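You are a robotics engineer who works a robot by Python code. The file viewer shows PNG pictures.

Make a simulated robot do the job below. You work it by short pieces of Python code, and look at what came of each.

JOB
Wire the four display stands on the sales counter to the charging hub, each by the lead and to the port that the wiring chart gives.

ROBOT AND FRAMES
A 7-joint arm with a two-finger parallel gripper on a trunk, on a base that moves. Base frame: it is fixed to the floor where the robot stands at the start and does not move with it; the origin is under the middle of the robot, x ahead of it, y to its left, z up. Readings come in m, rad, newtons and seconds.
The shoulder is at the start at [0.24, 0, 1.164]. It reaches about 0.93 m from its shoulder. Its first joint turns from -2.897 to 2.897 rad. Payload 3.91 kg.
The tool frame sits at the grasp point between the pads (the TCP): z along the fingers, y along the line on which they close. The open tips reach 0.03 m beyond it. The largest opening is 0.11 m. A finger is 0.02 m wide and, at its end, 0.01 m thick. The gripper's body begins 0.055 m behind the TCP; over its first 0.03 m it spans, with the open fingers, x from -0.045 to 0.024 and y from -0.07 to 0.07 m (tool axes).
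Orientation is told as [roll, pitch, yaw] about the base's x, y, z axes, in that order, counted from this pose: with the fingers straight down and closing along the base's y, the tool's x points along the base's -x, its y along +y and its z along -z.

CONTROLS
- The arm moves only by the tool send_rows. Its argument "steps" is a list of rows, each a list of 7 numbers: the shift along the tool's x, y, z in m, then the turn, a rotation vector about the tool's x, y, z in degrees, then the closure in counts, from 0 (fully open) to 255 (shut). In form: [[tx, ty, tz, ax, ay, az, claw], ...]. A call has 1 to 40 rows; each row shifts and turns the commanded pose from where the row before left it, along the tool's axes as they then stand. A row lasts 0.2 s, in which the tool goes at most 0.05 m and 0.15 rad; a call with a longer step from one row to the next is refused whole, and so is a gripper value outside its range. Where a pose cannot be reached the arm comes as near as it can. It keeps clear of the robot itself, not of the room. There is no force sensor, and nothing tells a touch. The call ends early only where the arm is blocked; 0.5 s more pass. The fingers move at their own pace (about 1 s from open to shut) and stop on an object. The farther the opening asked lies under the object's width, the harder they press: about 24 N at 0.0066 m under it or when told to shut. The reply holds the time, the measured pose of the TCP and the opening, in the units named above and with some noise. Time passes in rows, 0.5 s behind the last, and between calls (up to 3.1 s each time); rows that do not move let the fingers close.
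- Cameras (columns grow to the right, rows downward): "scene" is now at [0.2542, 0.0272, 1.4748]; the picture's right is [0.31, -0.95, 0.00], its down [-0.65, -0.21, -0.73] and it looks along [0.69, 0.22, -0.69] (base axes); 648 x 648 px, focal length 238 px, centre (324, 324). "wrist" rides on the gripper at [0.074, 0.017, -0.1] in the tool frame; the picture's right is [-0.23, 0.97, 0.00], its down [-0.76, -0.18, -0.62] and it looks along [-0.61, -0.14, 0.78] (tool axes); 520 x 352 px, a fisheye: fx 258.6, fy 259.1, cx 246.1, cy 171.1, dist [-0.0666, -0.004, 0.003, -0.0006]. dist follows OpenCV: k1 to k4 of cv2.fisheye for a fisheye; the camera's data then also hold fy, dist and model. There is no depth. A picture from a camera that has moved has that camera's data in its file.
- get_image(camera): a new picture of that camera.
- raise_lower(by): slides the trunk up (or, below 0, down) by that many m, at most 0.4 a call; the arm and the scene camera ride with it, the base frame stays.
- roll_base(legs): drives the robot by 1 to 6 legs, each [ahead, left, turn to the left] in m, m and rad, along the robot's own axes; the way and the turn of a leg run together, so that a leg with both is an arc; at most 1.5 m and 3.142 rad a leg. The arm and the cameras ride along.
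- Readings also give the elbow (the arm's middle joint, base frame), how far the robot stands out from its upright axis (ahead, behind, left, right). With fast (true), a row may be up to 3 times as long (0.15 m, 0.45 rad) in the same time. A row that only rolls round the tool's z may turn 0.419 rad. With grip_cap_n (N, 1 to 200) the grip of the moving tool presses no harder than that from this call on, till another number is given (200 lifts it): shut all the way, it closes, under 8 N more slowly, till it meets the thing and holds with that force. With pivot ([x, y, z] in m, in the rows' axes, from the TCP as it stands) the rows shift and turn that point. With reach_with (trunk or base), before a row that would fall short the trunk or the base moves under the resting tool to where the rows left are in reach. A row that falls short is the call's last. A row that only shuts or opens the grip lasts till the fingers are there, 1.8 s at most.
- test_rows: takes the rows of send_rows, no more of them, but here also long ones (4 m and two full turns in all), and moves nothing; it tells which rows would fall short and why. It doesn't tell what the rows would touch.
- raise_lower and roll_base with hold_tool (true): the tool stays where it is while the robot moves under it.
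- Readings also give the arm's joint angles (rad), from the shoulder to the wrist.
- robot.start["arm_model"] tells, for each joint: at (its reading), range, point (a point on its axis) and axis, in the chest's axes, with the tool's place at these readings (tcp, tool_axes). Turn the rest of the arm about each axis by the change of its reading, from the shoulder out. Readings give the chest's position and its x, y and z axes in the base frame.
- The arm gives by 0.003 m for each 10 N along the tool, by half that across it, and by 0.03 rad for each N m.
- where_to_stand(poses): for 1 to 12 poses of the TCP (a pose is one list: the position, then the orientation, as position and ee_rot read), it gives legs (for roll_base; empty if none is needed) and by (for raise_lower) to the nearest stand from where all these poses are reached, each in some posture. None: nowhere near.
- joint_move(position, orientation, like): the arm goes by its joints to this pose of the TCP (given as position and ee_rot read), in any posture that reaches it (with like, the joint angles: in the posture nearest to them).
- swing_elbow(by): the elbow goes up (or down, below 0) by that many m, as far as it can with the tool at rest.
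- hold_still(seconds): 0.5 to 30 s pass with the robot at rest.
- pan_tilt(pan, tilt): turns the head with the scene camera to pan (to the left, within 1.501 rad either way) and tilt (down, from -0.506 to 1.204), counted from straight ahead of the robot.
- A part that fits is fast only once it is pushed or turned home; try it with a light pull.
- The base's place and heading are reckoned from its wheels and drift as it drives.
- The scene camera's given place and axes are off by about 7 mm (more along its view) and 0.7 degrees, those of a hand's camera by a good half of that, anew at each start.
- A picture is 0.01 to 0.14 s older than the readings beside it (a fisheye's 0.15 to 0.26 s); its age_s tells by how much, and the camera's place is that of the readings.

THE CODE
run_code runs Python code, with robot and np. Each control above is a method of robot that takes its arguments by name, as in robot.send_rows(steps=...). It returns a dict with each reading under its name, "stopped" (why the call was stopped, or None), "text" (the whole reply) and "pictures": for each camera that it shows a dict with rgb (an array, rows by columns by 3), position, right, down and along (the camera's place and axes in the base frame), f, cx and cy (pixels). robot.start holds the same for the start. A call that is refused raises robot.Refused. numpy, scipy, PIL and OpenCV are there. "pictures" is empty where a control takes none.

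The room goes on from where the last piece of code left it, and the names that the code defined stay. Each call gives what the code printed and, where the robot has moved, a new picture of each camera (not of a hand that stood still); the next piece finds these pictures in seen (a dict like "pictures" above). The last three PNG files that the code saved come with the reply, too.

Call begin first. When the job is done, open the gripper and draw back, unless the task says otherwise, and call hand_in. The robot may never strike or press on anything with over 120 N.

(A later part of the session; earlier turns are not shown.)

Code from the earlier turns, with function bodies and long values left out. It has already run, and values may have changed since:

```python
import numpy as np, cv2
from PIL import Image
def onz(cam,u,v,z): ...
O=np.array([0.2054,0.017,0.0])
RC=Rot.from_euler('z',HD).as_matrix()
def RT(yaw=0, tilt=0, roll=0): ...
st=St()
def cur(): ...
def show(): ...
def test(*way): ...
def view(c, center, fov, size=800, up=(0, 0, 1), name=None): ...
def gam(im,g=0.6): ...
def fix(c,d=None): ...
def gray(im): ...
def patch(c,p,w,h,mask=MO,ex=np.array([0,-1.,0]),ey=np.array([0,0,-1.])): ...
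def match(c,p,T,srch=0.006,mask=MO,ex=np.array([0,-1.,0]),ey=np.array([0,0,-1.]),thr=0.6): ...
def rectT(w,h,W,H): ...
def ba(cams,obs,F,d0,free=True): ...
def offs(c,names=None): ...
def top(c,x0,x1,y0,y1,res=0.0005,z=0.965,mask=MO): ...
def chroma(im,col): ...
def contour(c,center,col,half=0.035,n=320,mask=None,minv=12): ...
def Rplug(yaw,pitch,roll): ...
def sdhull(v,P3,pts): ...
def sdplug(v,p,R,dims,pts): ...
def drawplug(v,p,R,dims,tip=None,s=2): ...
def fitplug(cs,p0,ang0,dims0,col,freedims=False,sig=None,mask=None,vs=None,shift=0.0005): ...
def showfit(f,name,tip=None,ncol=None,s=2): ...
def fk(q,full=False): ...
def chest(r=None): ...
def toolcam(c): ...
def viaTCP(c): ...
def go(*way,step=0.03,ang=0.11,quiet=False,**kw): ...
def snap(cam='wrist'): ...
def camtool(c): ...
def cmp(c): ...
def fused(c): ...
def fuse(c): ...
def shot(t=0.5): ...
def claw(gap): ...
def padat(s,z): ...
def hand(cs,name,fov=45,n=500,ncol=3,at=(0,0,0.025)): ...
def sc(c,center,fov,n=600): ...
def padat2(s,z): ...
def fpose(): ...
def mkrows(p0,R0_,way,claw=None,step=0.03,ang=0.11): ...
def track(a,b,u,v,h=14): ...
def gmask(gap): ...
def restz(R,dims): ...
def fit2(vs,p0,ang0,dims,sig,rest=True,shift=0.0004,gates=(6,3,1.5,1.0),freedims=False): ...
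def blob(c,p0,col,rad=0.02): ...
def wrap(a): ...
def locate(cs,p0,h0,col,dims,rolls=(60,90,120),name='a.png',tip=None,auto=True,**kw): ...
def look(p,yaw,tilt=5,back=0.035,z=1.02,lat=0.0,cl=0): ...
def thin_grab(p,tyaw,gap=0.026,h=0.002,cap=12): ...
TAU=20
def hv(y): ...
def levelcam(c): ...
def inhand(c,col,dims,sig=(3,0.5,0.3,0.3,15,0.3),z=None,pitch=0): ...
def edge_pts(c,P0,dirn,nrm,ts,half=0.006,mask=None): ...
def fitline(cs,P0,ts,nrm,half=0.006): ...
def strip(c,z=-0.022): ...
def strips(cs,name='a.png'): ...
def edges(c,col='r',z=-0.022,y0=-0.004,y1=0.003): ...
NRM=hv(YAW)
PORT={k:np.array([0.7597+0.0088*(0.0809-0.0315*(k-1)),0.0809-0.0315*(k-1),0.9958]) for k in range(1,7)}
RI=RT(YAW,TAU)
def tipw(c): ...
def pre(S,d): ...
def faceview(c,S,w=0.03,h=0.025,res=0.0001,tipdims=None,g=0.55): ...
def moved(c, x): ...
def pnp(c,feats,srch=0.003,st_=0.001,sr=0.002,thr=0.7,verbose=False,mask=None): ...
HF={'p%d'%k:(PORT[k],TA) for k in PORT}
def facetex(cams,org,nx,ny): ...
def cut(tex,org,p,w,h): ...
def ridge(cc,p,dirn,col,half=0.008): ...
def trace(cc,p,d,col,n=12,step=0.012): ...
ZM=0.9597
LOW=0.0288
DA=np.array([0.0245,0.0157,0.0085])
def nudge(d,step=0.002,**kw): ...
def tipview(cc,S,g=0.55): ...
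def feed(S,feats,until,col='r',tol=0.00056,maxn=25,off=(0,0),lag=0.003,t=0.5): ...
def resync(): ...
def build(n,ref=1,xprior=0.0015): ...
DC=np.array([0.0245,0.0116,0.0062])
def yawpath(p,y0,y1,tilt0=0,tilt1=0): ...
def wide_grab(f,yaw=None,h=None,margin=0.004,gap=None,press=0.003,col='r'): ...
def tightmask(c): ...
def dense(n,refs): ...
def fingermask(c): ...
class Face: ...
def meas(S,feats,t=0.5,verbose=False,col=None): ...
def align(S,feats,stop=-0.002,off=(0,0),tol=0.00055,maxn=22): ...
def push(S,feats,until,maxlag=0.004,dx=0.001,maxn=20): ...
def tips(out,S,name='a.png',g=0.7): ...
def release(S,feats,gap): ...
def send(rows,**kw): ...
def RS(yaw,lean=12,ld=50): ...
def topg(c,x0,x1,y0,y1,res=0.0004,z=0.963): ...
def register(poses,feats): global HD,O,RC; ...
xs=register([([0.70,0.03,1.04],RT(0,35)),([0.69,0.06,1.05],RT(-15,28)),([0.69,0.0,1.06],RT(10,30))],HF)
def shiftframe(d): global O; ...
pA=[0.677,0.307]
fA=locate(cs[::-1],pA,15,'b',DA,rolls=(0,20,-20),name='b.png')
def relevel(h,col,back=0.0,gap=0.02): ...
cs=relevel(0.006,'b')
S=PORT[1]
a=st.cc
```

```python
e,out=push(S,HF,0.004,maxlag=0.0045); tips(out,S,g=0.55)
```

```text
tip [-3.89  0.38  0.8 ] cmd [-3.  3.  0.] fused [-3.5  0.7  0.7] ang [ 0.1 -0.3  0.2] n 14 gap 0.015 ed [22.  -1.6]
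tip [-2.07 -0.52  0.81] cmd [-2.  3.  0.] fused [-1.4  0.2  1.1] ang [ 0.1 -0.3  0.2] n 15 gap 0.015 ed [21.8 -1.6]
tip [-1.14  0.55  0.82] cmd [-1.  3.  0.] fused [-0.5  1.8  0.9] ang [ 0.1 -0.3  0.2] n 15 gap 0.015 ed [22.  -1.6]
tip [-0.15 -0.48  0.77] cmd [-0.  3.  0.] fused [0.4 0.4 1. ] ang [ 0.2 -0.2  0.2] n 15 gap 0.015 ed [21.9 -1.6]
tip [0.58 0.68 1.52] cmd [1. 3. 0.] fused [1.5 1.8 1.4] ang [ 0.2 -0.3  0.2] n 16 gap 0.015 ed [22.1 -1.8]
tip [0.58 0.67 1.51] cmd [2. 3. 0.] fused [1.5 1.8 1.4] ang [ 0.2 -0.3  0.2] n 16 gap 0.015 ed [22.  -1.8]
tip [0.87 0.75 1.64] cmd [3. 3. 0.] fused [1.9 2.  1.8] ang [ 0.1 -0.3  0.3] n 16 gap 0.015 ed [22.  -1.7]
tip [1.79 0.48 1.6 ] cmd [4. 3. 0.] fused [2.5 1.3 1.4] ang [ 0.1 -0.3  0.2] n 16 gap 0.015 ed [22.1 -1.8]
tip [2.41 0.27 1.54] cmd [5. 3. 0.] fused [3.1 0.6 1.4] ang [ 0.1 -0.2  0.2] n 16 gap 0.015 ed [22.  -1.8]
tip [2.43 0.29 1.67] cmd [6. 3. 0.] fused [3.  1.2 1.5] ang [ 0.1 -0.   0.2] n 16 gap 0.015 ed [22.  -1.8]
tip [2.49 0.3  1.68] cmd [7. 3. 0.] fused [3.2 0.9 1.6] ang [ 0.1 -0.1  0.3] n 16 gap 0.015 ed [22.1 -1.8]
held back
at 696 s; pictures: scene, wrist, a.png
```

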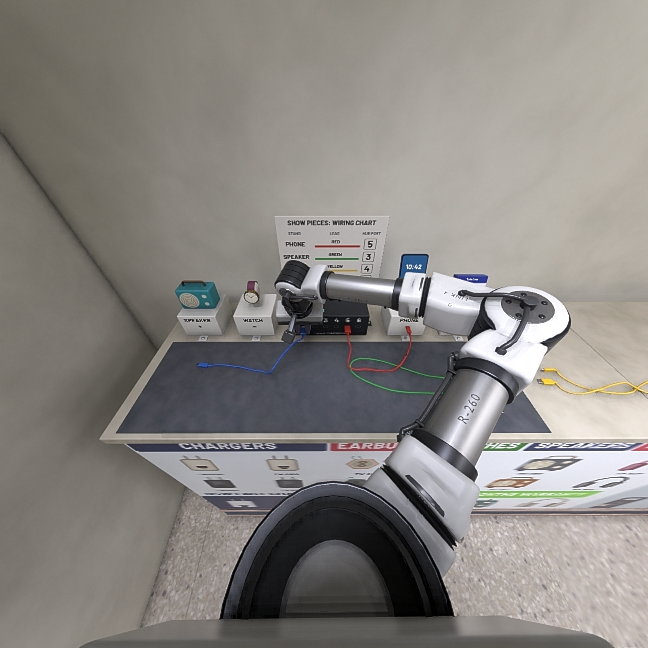

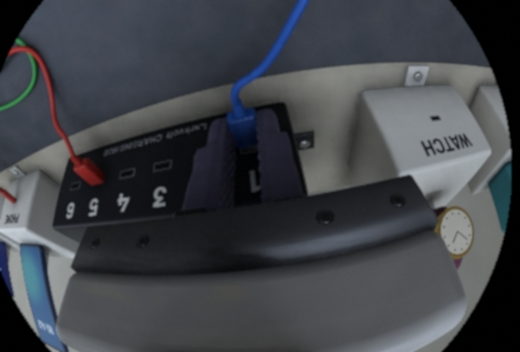

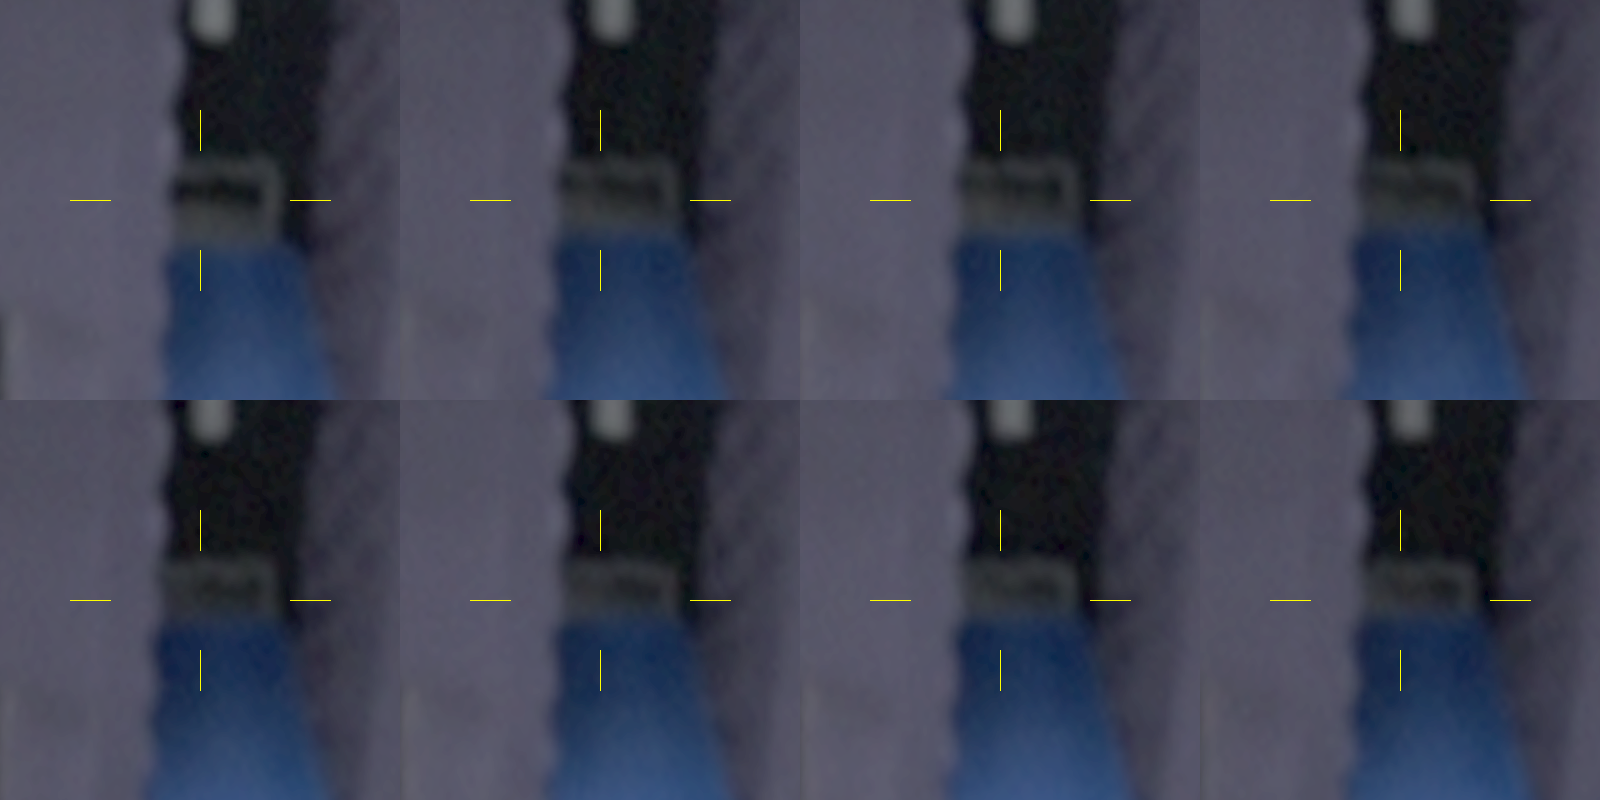

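```python
nudge([0,0,0.0008]); e=meas(S,HF)
e,out=push(S,HF,0.0085,maxlag=0.0068,maxn=12); tips(out,S,g=0.55)
```

```text
tip [3.22 0.14 1.72] cmd [7.  3.  0.8] fused [3.6 1.3 1.6] ang [0.  0.  0.1] n 16 gap 0.015 ed [21.8 -1.8]
tip [3.38 0.08 1.68] cmd [8.  3.  0.8] fused [3.6 1.2 1.3] ang [-0.   0.1  0.1] n 16 gap 0.015 ed [22.1 -1.8]
tip [ 3.87 -0.07  1.54] cmd [9.  3.  0.8] fused [4.5 1.5 1.8] ang [-0.   0.2  0. ] n 16 gap 0.015 ed [22.  -1.8]
tip [4.17 0.06 1.7 ] cmd [10.   3.   0.8] fused [4.7 1.1 1.1] ang [-0.1  0.4 -0.1] n 16 gap 0.015 ed [22.  -1.8]
tip [4.27 0.09 1.76] cmd [11.   3.   0.8] fused [5.4 1.6 1.2] ang [-0.1  0.5 -0. ] n 16 gap 0.015 ed [21.8 -1.8]
held back
at 700 s; pictures: scene, wrist, a.png
```

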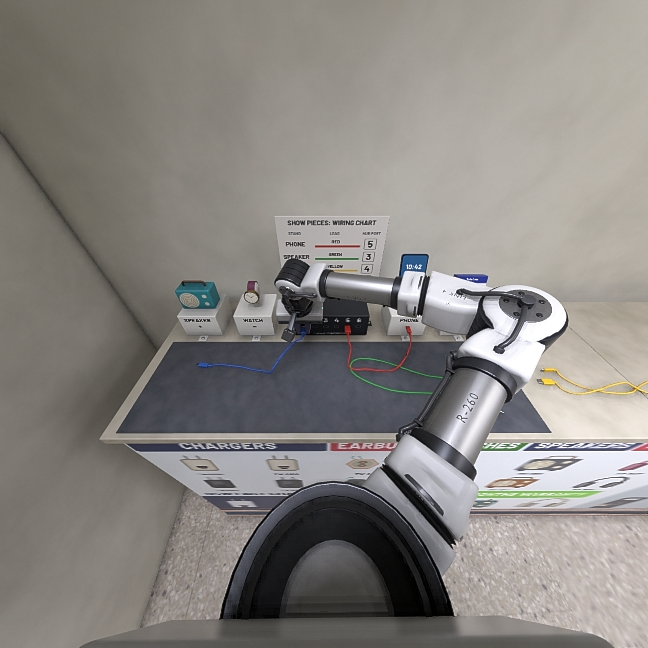

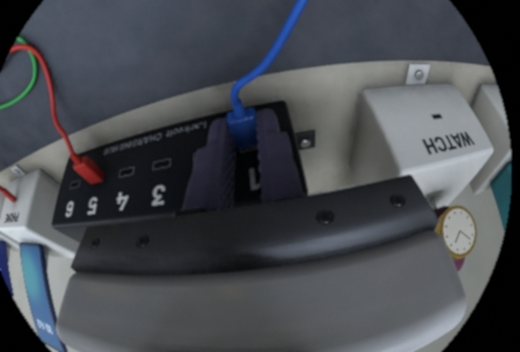

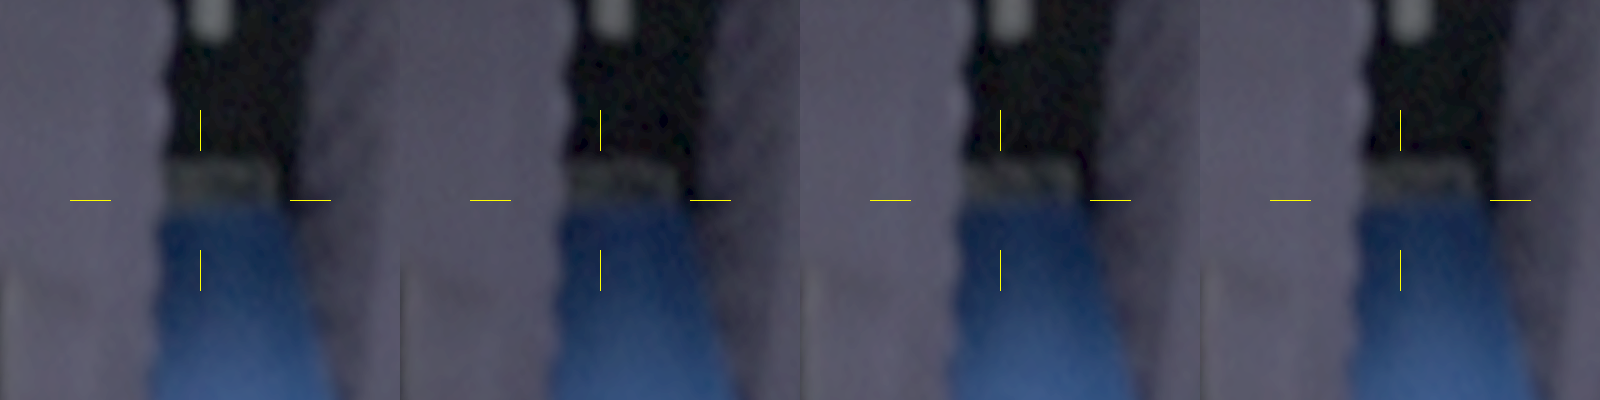

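```python
e,out=push(S,HF,0.0105,maxlag=0.0085,maxn=9); tips(out,S,g=0.55)
```

```text
tip [ 6.88 -0.12  1.53] cmd [12.   3.   0.8] fused [7.4 1.2 0.5] ang [-0.2  0.4 -0.1] n 16 gap 0.015 ed [22.  -1.8]
tip [ 8.23 -0.16  1.52] cmd [13.   3.   0.8] fused [8.7 1.3 0.7] ang [-0.1  0.4  0. ] n 16 gap 0.015 ed [21.8 -1.7]
tip [ 8.84 -0.16  1.5 ] cmd [14.   3.   0.8] fused [9.4 0.7 0.8] ang [-0.2  0.5 -0.2] n 16 gap 0.015 ed [21.8 -1.8]
tip [ 9.16 -0.04  1.6 ] cmd [15.   3.   0.8] fused [10.1  1.   1.5] ang [-0.2  0.6 -0.2] n 16 gap 0.015 ed [22.1 -1.7]
tip [9.09 0.01 1.66] cmd [16.   3.   0.8] fused [10.4  1.   1.6] ang [-0.1  0.7 -0. ] n 16 gap 0.015 ed [21.8 -1.8]
tip [ 9.16 -0.02  1.61] cmd [17.   3.   0.8] fused [10.   1.   1.2] ang [-0.1  0.9 -0. ] n 16 gap 0.015 ed [21.9 -1.8]
tip [ 9.17 -0.    1.61] cmd [18.   3.   0.8] fused [9.8 0.5 1.9] ang [-0.1  1.   0. ] n 16 gap 0.015 ed [21.7 -1.8]
held back
at 707 s; pictures: scene, wrist, a.png
```

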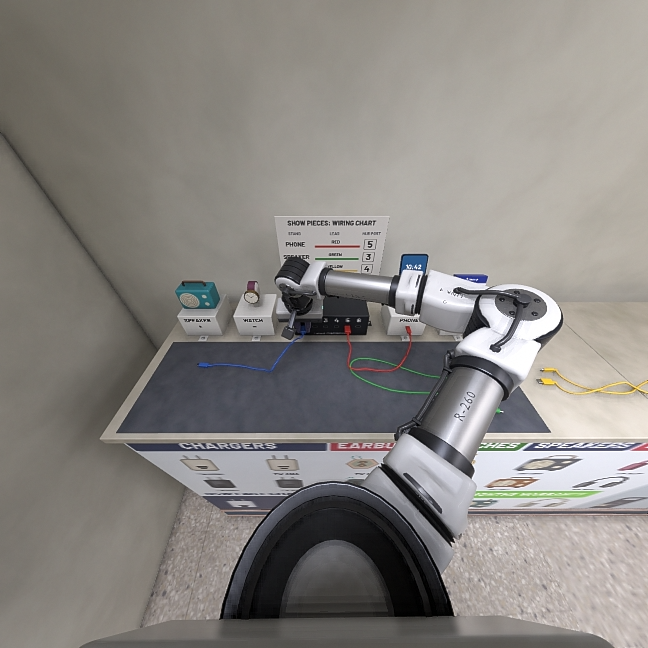

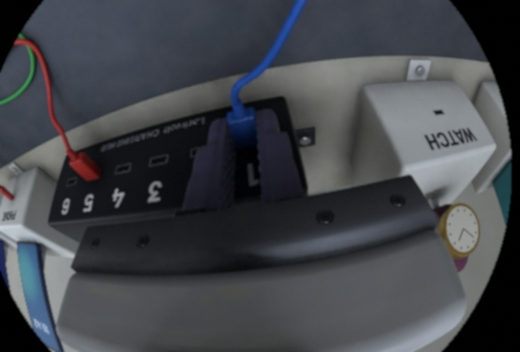

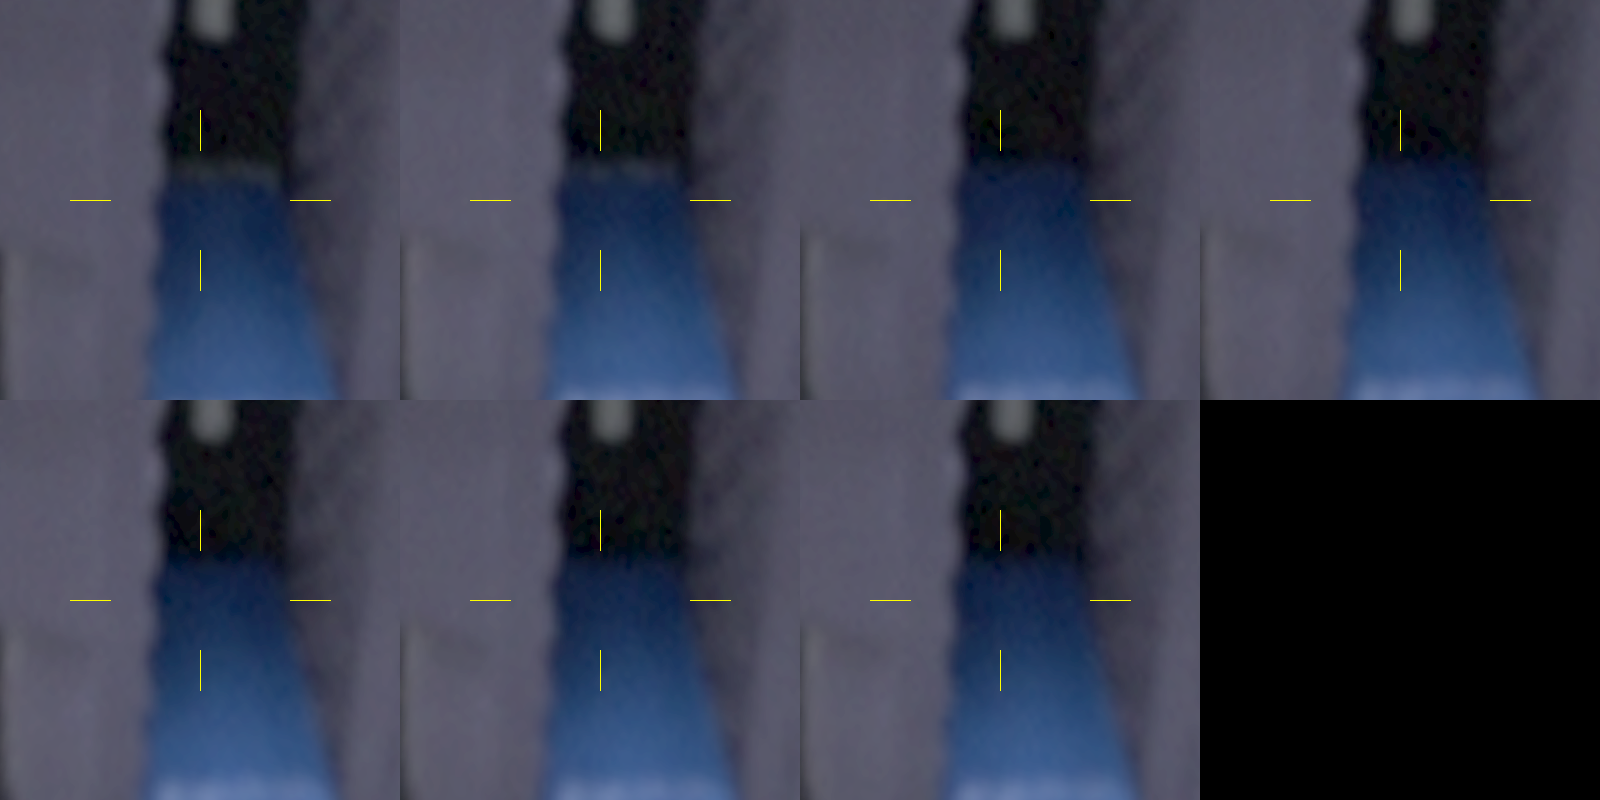

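```python
release(S,HF,0.0215)
s=snap('scene'); pC=onz(s,203,365,0.963); print(pC)
go(([0.65,0.2,1.07],RT(0,10)),quiet=True)
cs=[look(pC,10,tilt=5),look(pC,-45,tilt=15),look(pC,70,tilt=15)]
fC=locate(cs,pC,90,'b',DC,rolls=(0,30,-30,70)); show()
```

```text
tip [9.03 0.03 1.77] cmd [9.  3.  0.8] fused [10.1  0.8  1.7] ang [ 0.  -0.4  0. ] n 16 gap 0.015 ed [21.8 -1.8]
tip [ 9.01 -0.    1.76] cmd [7.5 3.  0.8] fused [9.3 1.  1.4] ang [ 0.  -0.6  0. ] n 16 gap 0.015 ed [22.1 -1.8]
light pull moved -0.02
[0.6421 0.3393 0.963 ]
{'p': array([0.6496, 0.3468, 0.9619]), 'ang': array([83.7174, -0.0628, -0.    ]), 'dims': array([0.0245, 0.0116, 0.0062]), 'sh': array([-0.014 , -0.1781, -0.4963,  0.3504,  0.4506,  0.6126]), 'rms': np.float64(0.16919264844359286), 'n': 556}
[(3, 400), (3, 399), (0, 402), (148, 343)]
p [0.652  0.3342 1.0207] roll,tilt,yaw [-0.29 15.01 70.07] gap 0.1096 q [0.367, 1.737, -1.538, 1.892, -1.485, 1.302, -2.829] elb [ 0.582 -0.076  1.219] t 724.7
at 725 s; pictures: scene, wrist, a.png
```

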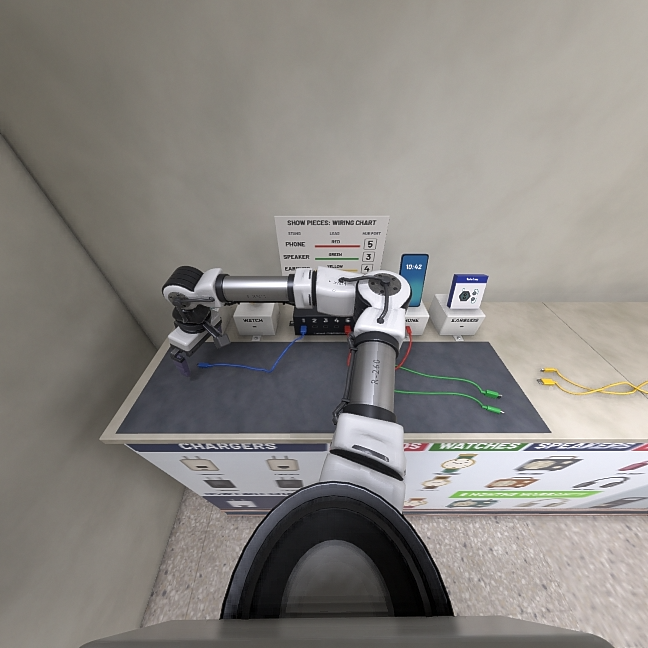

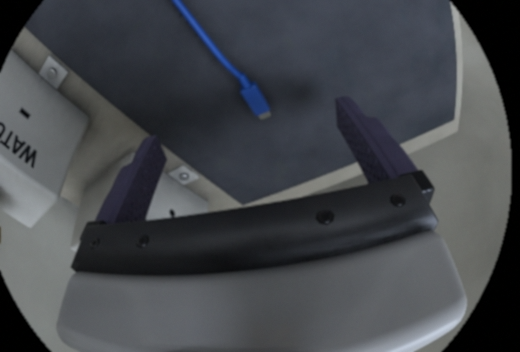

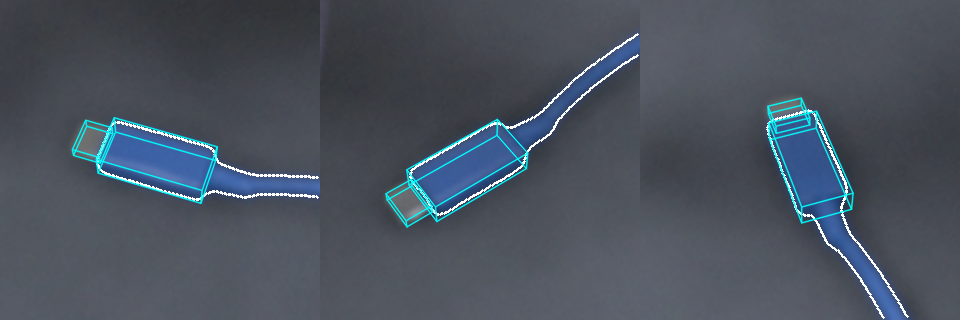

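```python
test(([0.647,0.336,1.02],RT(76,TAU)),([0.647,0.336,0.986],RT(76,TAU)))
cs=wide_grab(fC,yaw=76,col='b',h=0.002,gap=0.022); strips(cs); show()
```

```text
every row is in reach
height 0.0031046681238164273
light 0.0118
pressed 0.012 -0.0001992209540905912 [23.  20.9 -2.6]
lifted 0.0109 [24.4 20.9 -2.9]
p [0.6462 0.3344 1.0158] roll,tilt,yaw [-0.29 20.05 76.15] gap 0.0109 q [0.414, 1.689, -1.527, 1.944, -1.52, 1.229, -2.927] elb [ 0.579 -0.094  1.204] t 736.4
at 736 s; pictures: scene, wrist, a.png
```

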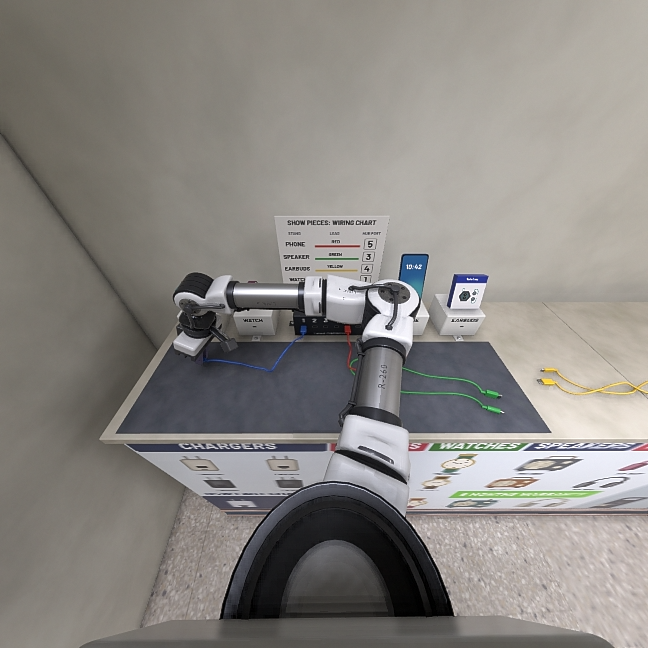

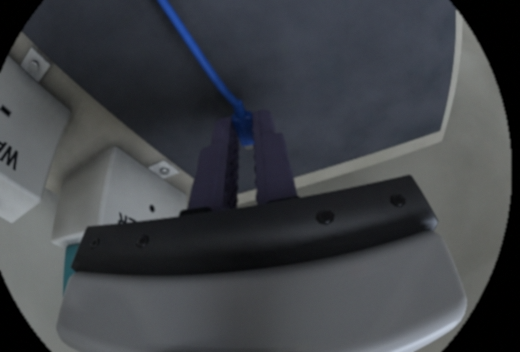

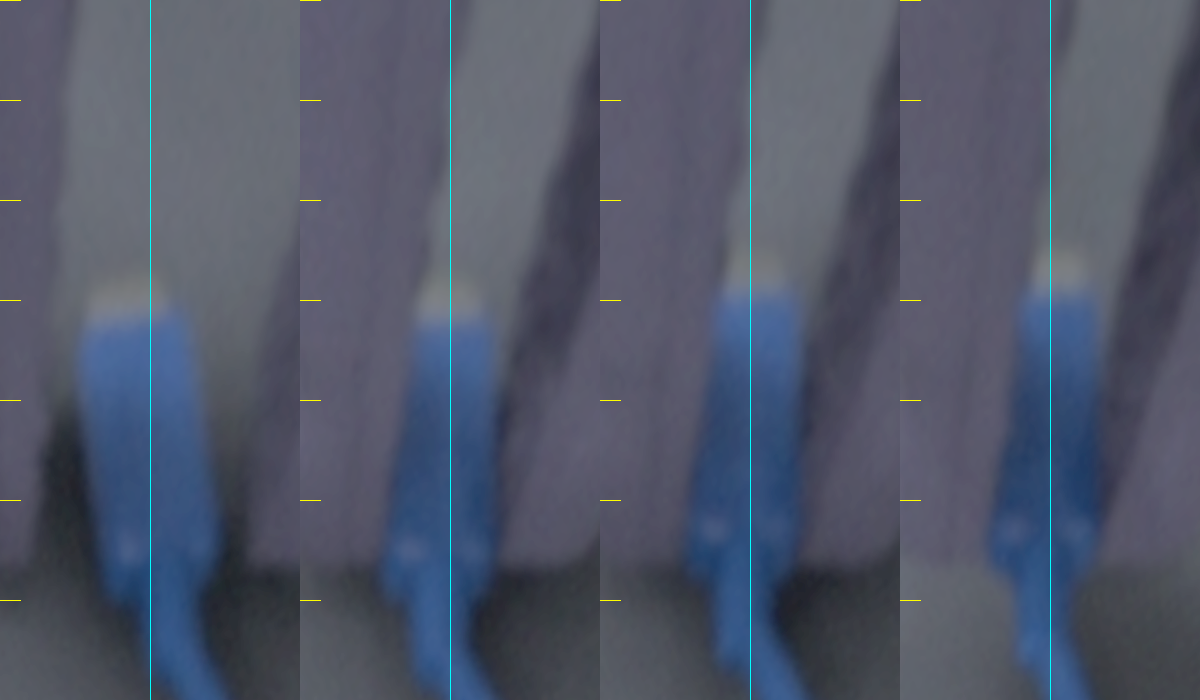

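```python
st.tip=np.array([0.032,0.0,-0.0270]); FW=Face('watch'); S=FW.S
go(([0.645,0.31,1.05],RT(55,TAU)),([0.66,0.24,1.05],RT(10,TAU)),(pre(S,0.03),RI),(pre(S,0.013),RI),step=0.012)
e=meas(S,FW,verbose=True)
if st.n>0.85:
    e=align(S,FW,stop=-0.004,maxn=12); st.lag0=st.lag[0]
Image.fromarray(faceview(dict(st.cc,cam='fixed'),S,w=0.04,h=0.035,g=0.8)).save('a.png')
```

```text
p [0.7174 0.2252 1.0237] roll,tilt,yaw [ 0.11 19.94 -0.29] gap 0.0109 q [0.518, 1.845, -1.618, 1.953, -1.681, 1.381, -1.669] elb [ 0.555 -0.122  1.257] t 740.6
face 1494 [-0.12  1.18 -0.14] ncc 0.958 sd [0.21 0.03 0.12]
tip [-13.27  -1.04   0.53] cmd [-13.   0.  -0.] fused [-13.1  -2.2   0.7] ang [0.1 0.  0.2] n 0.96 gap 0.0109 ed [20.2 -1.9]
tip [-13.39  -1.02   0.74] cmd [-13.   0.  -0.] fused [-13.2  -2.2   0.7] ang [0.1 0.  0.2] n 0.96 gap 0.0109 ed [20.2 -1.9]
tip [-9.89 -0.02  0.63] cmd [-9.   0.7 -0.5] fused [-9.6 -1.   0.6] ang [0.1 0.  0.2] n 0.94 gap 0.0109 ed [20.2 -1.9]
tip [-6.41 -0.17 -0.67] cmd [-5.5  0.7 -1. ] fused [-5.7 -0.8 -0.5] ang [0.1 0.  0.1] n 0.95 gap 0.0109 ed [20.4 -1.9]
tip [-5.08 -0.2  -0.41] cmd [-4.   0.7 -0.5] fused [-4.7 -0.6 -0. ] ang [0.1 0.  0.2] n 0.94 gap 0.0109 ed [20.4 -1.9]
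tip [-5.   -0.2  -0.45] cmd [-3.   0.7 -0.5] fused [-4.8 -0.5  0. ] ang [0.1 0.  0.2] n 0.94 gap 0.0109 ed [20.5 -1.9]
tip [-4.7  -0.16  0.99] cmd [-2.   0.7 -0.5] fused [-3.9 -1.1  0. ] ang [0.1 0.  0.2] n 0.96 gap 0.0109 ed [20.4 -1.9]
tip [-4.31 -0.22 -0.37] cmd [-2.   0.7 -1.2] fused [-3.8 -2.  -0.4] ang [ 0.1 -0.   0.2] n 0.95 gap 0.0109 ed [20.2 -1.9]
at 748 s; pictures: scene, wrist, a.png
```

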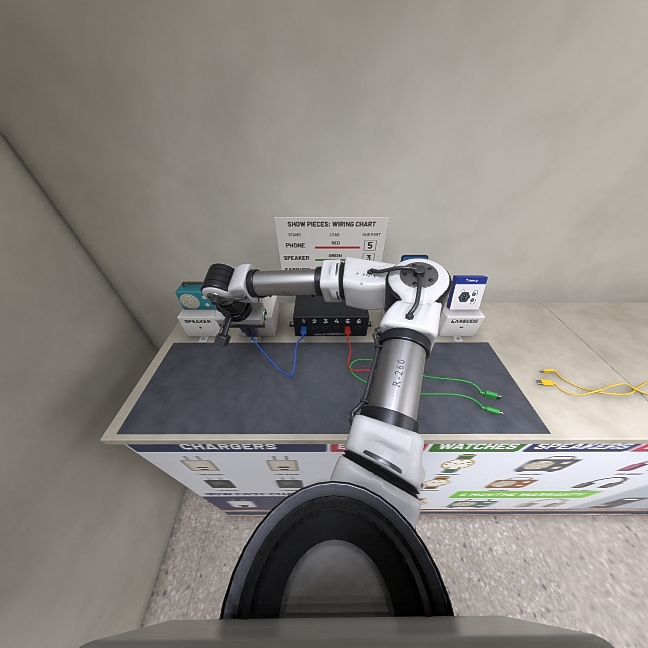

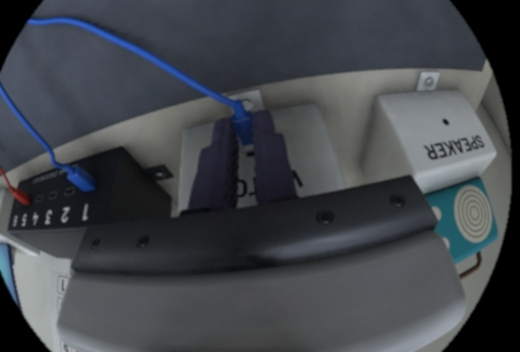

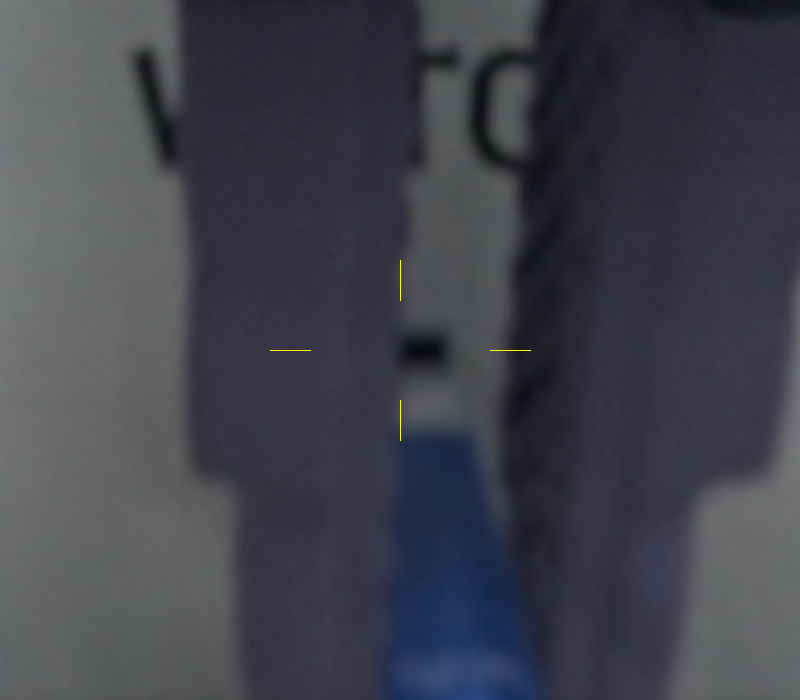

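```python
st.lag0=0.0012
e,out=push(S,FW,0.003,maxlag=0.004); tips(out,S)
```

```text
tip [-2.51  0.66 -0.67] cmd [-1.   0.7 -1.2] fused [-2.   0.1 -0.3] ang [ 0.1 -0.   0.2] n 0.95 gap 0.0109 ed [20.8 -1.8]
tip [-2.28 -0.27  0.73] cmd [-0.   0.7 -1.2] fused [-1.5 -1.1  0.3] ang [0.1 0.  0.2] n 0.94 gap 0.0109 ed [20.7 -1.9]
tip [-1.14 -0.21  0.49] cmd [ 1.   0.7 -1.2] fused [-0.1 -1.1 -0.3] ang [ 0.1 -0.1  0.2] n 0.9 gap 0.0109 ed [21. -2.]
tip [-0.77 -0.22  0.52] cmd [ 2.   0.7 -1.2] fused [ 0.  -1.4 -0.3] ang [ 0.1 -0.1  0.2] n 0.91 gap 0.0109 ed [20.8 -2. ]
tip [ 0.09 -0.25  0.44] cmd [ 3.   0.7 -1.2] fused [ 1.2 -0.8 -0.6] ang [0.1 0.  0.2] n 0.87 gap 0.0109 ed [21. -2.]
tip [ 0.75 -0.15  0.49] cmd [ 4.   0.7 -1.2] fused [ 1.8 -0.7  0.1] ang [0.1 0.1 0.2] n 0.9 gap 0.0109 ed [21. -2.]
tip [ 0.64 -0.14  0.57] cmd [ 5.   0.7 -1.2] fused [ 1.8 -0.7  0.1] ang [0.1 0.1 0.2] n 0.86 gap 0.0109 ed [21. -2.]
tip [ 1.42 -0.07  0.53] cmd [ 6.   0.7 -1.2] fused [ 2.1 -0.6  0.3] ang [0.  0.3 0.2] n 0.92 gap 0.0109 ed [21. -2.]
tip [1.94 0.01 0.71] cmd [ 7.   0.7 -1.2] fused [ 3.4 -0.5  0.6] ang [-0.   0.4  0.2] n 0.92 gap 0.0109 ed [20.9 -2. ]
tip [2.47 0.11 0.67] cmd [ 8.   0.7 -1.2] fused [ 4.  -0.6  0.7] ang [-0.   0.5  0.1] n 0.91 gap 0.0109 ed [21. -2.]
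held back
at 758 s; pictures: scene, wrist, a.png
```

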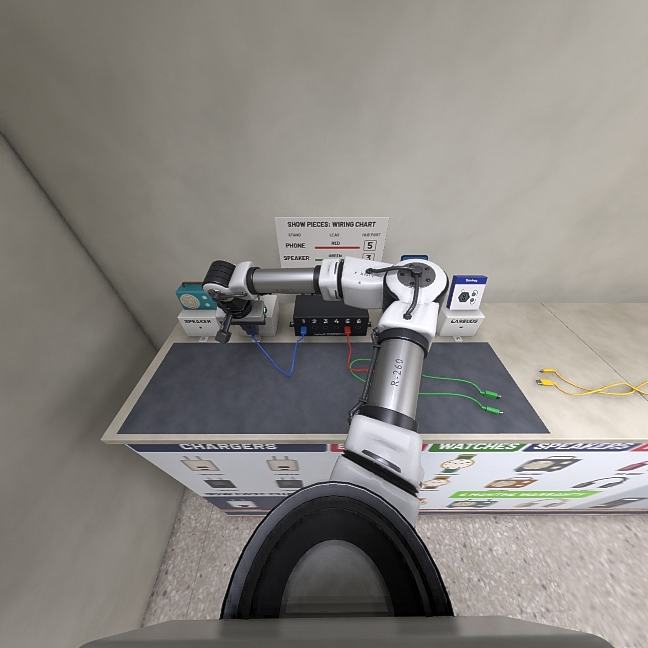

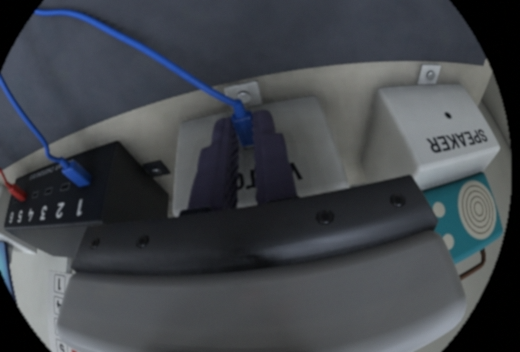

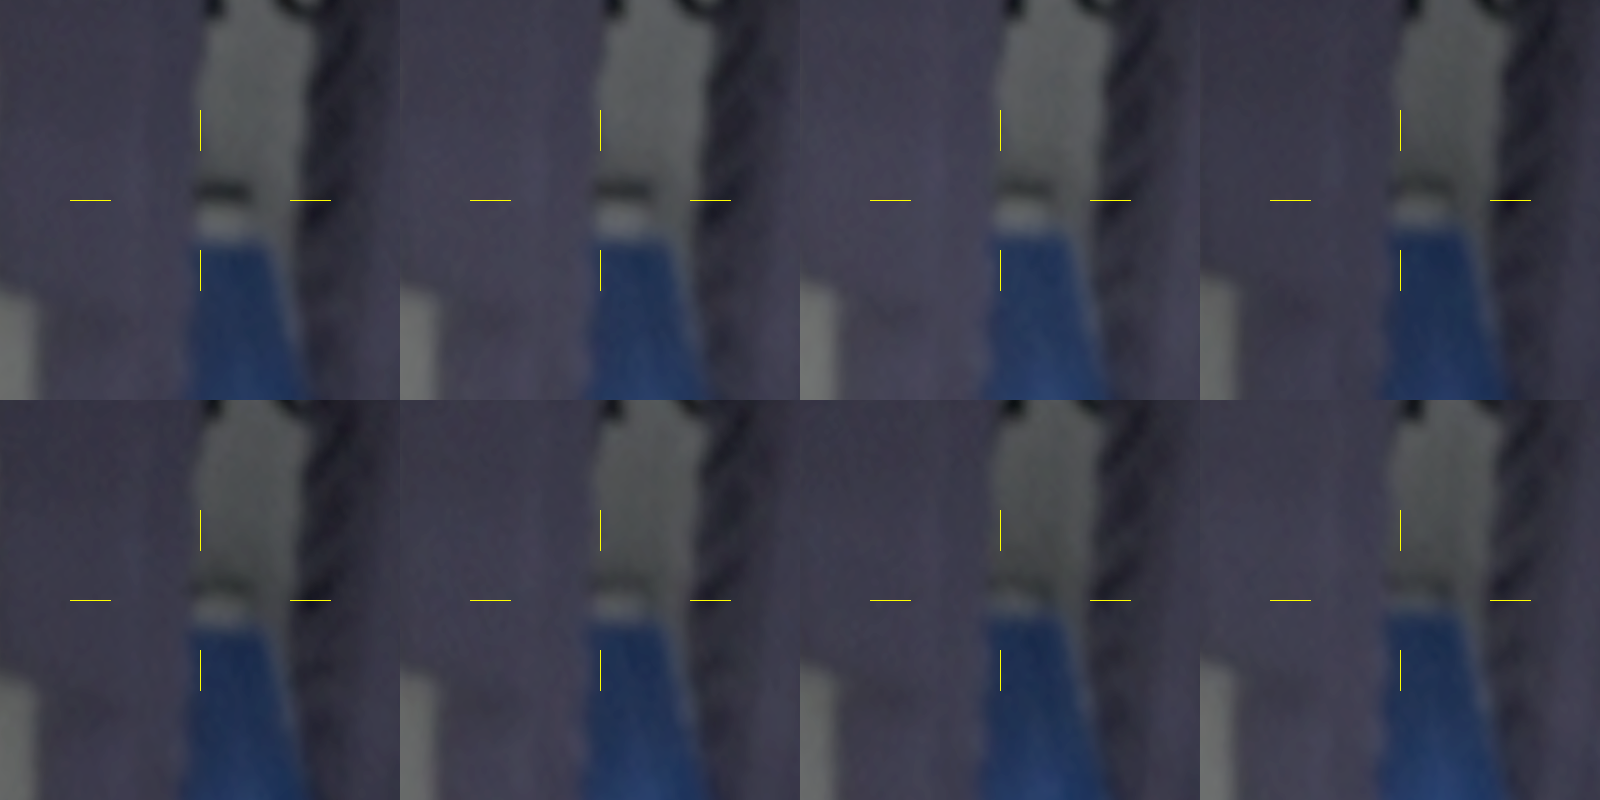

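```python
e,out=push(S,FW,0.009,maxlag=0.0078,maxn=12); tips(out,S)
```

```text
tip [2.53 0.11 0.74] cmd [ 9.   0.7 -1.2] fused [ 3.8 -0.2  0.7] ang [0.1 0.4 0.3] n 0.89 gap 0.0109 ed [20.7 -2. ]
tip [3.67 0.21 0.45] cmd [10.   0.7 -1.2] fused [ 4.1 -0.6  0.9] ang [-0.1  0.7  0.2] n 0.92 gap 0.0109 ed [21.  -2.1]
tip [3.74 0.2  0.36] cmd [11.   0.7 -1.2] fused [ 4.2 -0.6  0.9] ang [-0.1  0.7  0.2] n 0.91 gap 0.0109 ed [21.  -2.1]
tip [7.13 0.31 0.15] cmd [12.   0.7 -1.2] fused [ 6.9 -0.1  1.2] ang [-0.1  0.7  0.3] n 0.92 gap 0.0109 ed [21.  -2.1]
tip [7.14 0.32 0.12] cmd [13.   0.7 -1.2] fused [ 7.6 -0.1  0.9] ang [0.1 0.6 0.3] n 0.9 gap 0.0109 ed [20.9 -2.1]
tip [7.26 0.31 0.03] cmd [14.   0.7 -1.2] fused [ 7.3 -0.   1. ] ang [0.1 0.8 0.4] n 0.9 gap 0.0109 ed [21.  -2.1]
tip [ 7.3   0.3  -0.03] cmd [15.   0.7 -1.2] fused [ 7.5 -0.8  0.8] ang [-0.1  1.   0.2] n 0.89 gap 0.0109 ed [21.1 -2.1]
tip [7.26 0.33 0.02] cmd [16.   0.7 -1.2] fused [ 7.3 -0.4  0.6] ang [-0.2  1.2  0.2] n 0.9 gap 0.0109 ed [20.8 -2. ]
tip [ 7.42  0.33 -0.09] cmd [17.   0.7 -1.2] fused [ 7.3 -0.4  0.6] ang [-0.2  1.2  0.2] n 0.9 gap 0.0109 ed [21.2 -2.1]
held back
at 766 s; pictures: scene, wrist, a.png
```

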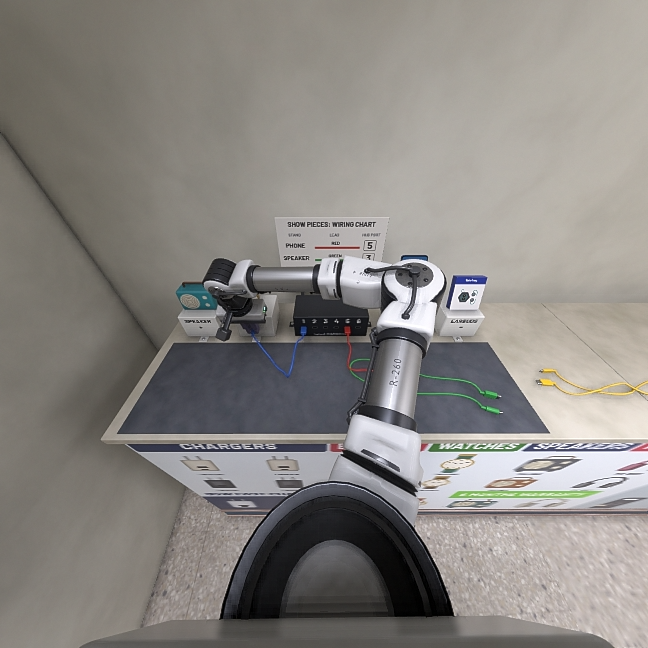

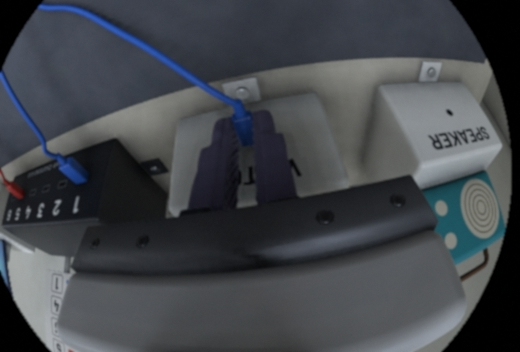

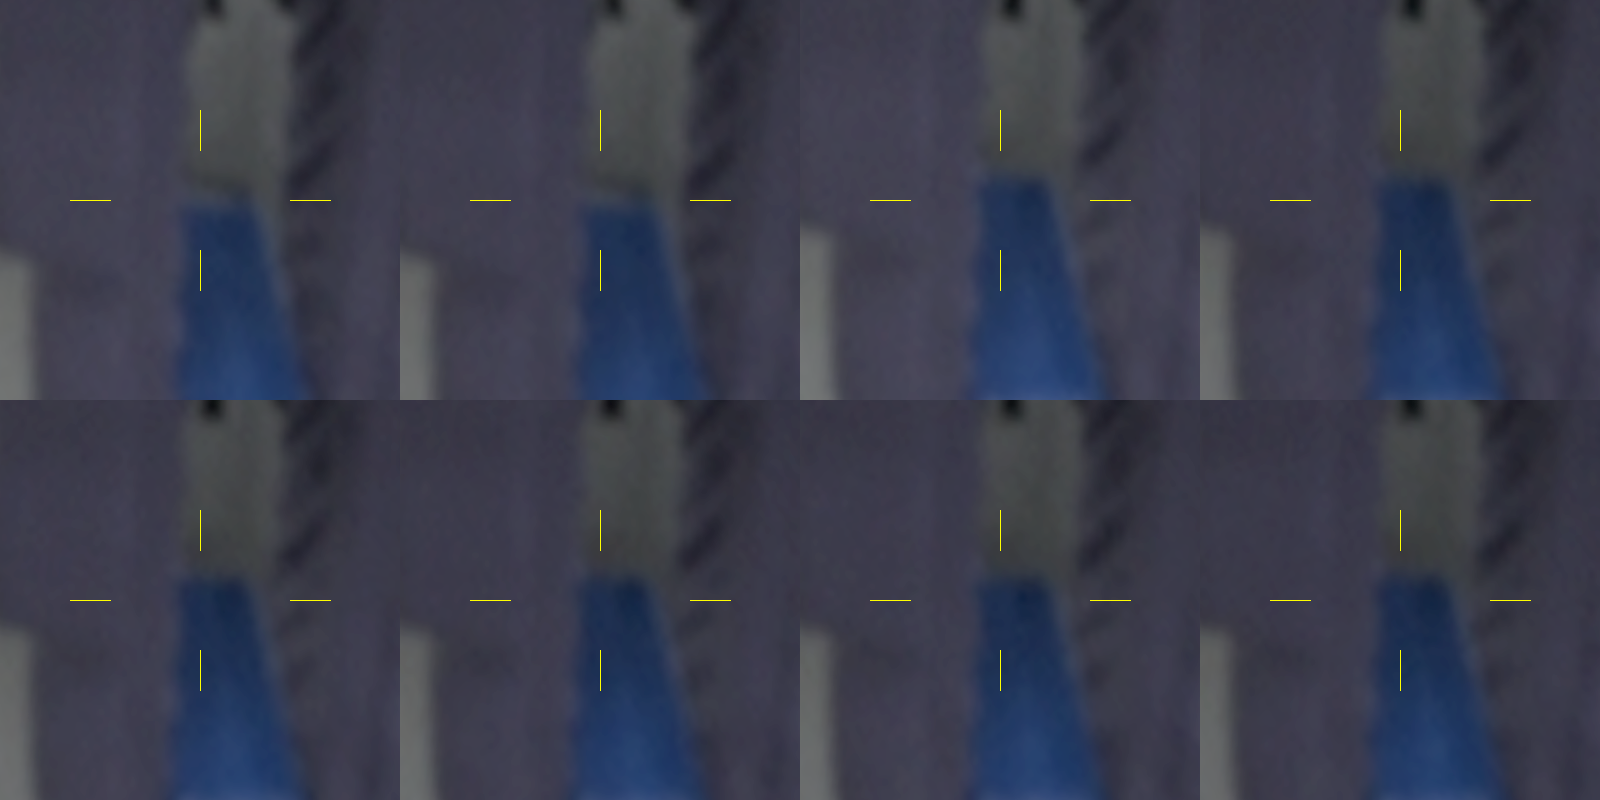

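```python
release(S,FW,0.018)
go(([0.68,S[1],1.07],RT(-25,12)),quiet=True); c=shot()
Image.fromarray(gam(view(fix(c),S-NRM*0.012,25,500)['rgb'],0.8)).save('b.png')
go(([0.63,0.0,1.10],RT(0,0)),([0.61,-0.14,1.08],RT(0,0)),quiet=True); c=shot()
Image.fromarray(topg(c,0.46,0.76,-0.44,0.12)).save('a.png')
```

```text
tip [7.15 0.32 0.31] cmd [ 8.6  0.7 -1.2] fused [ 7.4 -0.4  0.9] ang [ 0.1 -0.2  0.2] n 0.92 gap 0.0109 ed [21.1 -2.1]
tip [7.11 0.29 0.28] cmd [ 7.1  0.7 -1.2] fused [ 7.8 -1.2  0.5] ang [-0.1 -0.4  0.1] n 0.91 gap 0.0109 ed [21.  -2.1]
light pull moved -0.04
at 779 s; pictures: scene, wrist, b.png, a.png
```

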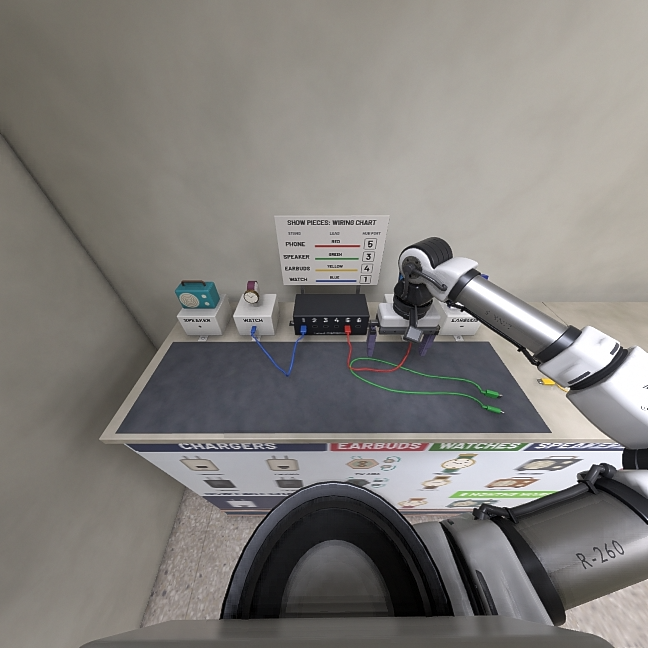

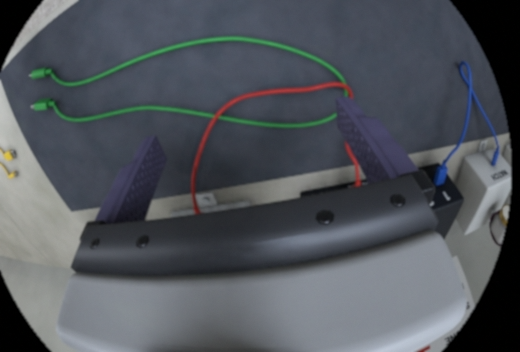

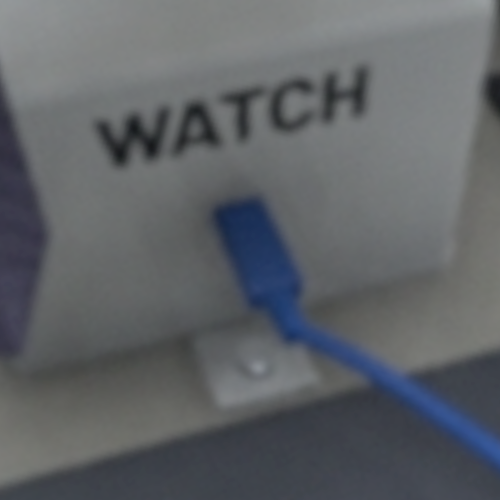

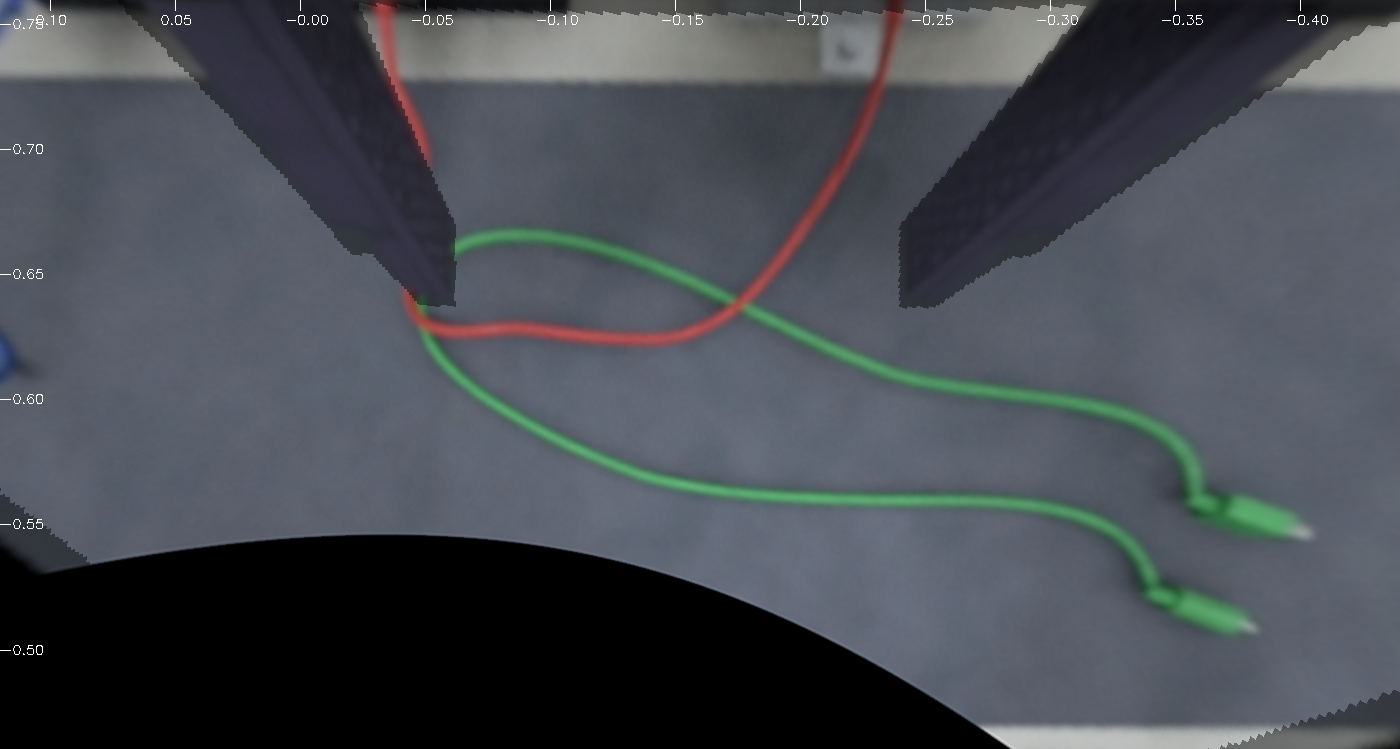

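```python
st.col='g'
pB=[0.514,-0.36]; pA=[0.553,-0.378]
go(([0.57,-0.3,1.06],RT(-30,5)),quiet=True)
cs=[look([0.53,-0.365],-30,tilt=5),look([0.525,-0.365],-150,tilt=15),look(pB,-106,tilt=15)]
DB=np.array([0.025,0.0105,0.0105]); TIPB=(0.009,0.0055,0.0055)
RB=0.0012
fA=locate(cs,pA,-106,'g',DA,rolls=(70,90,110),name='b.png')
RB=0.004
fB=locate(cs,pB,-106,'g',DB,rolls=(0,45),tip=TIPB,freedims=True); RB=0.0012; show()
```

```text
{'p': array([ 0.5505, -0.376 ,  0.9672]), 'ang': array([-110.2219,    0.0384,   91.358 ]), 'dims': array([0.0245, 0.0157, 0.0085]), 'sh': array([-0.2087,  0.0033,  0.0885, -0.4801, -0.1736, -0.2682]), 'rms': np.float64(0.18704256001182154), 'n': 619}
[(70, 179), (91, 498), (91, 498)]
{'p': array([ 0.5141, -0.3619,  0.9649]), 'ang': array([-110.0359,    0.4912,   12.1064]), 'dims': array([0.0286, 0.0101, 0.0103]), 'sh': array([-0.036 , -0.0593,  0.2574, -0.1934, -0.4373,  0.0241]), 'rms': np.float64(0.16333739864946878), 'n': 581}
[(12, 480), (59, 446)]
p [ 0.5009 -0.359   1.0209] roll,tilt,yaw [  -0.23   14.95 -106.  ] gap 0.1096 q [1.904, 1.784, -1.545, 2.049, -1.607, 1.606, -1.15] elb [ 0.161 -0.323  1.242] t 789.8
at 790 s; pictures: scene, wrist, b.png, a.png
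```

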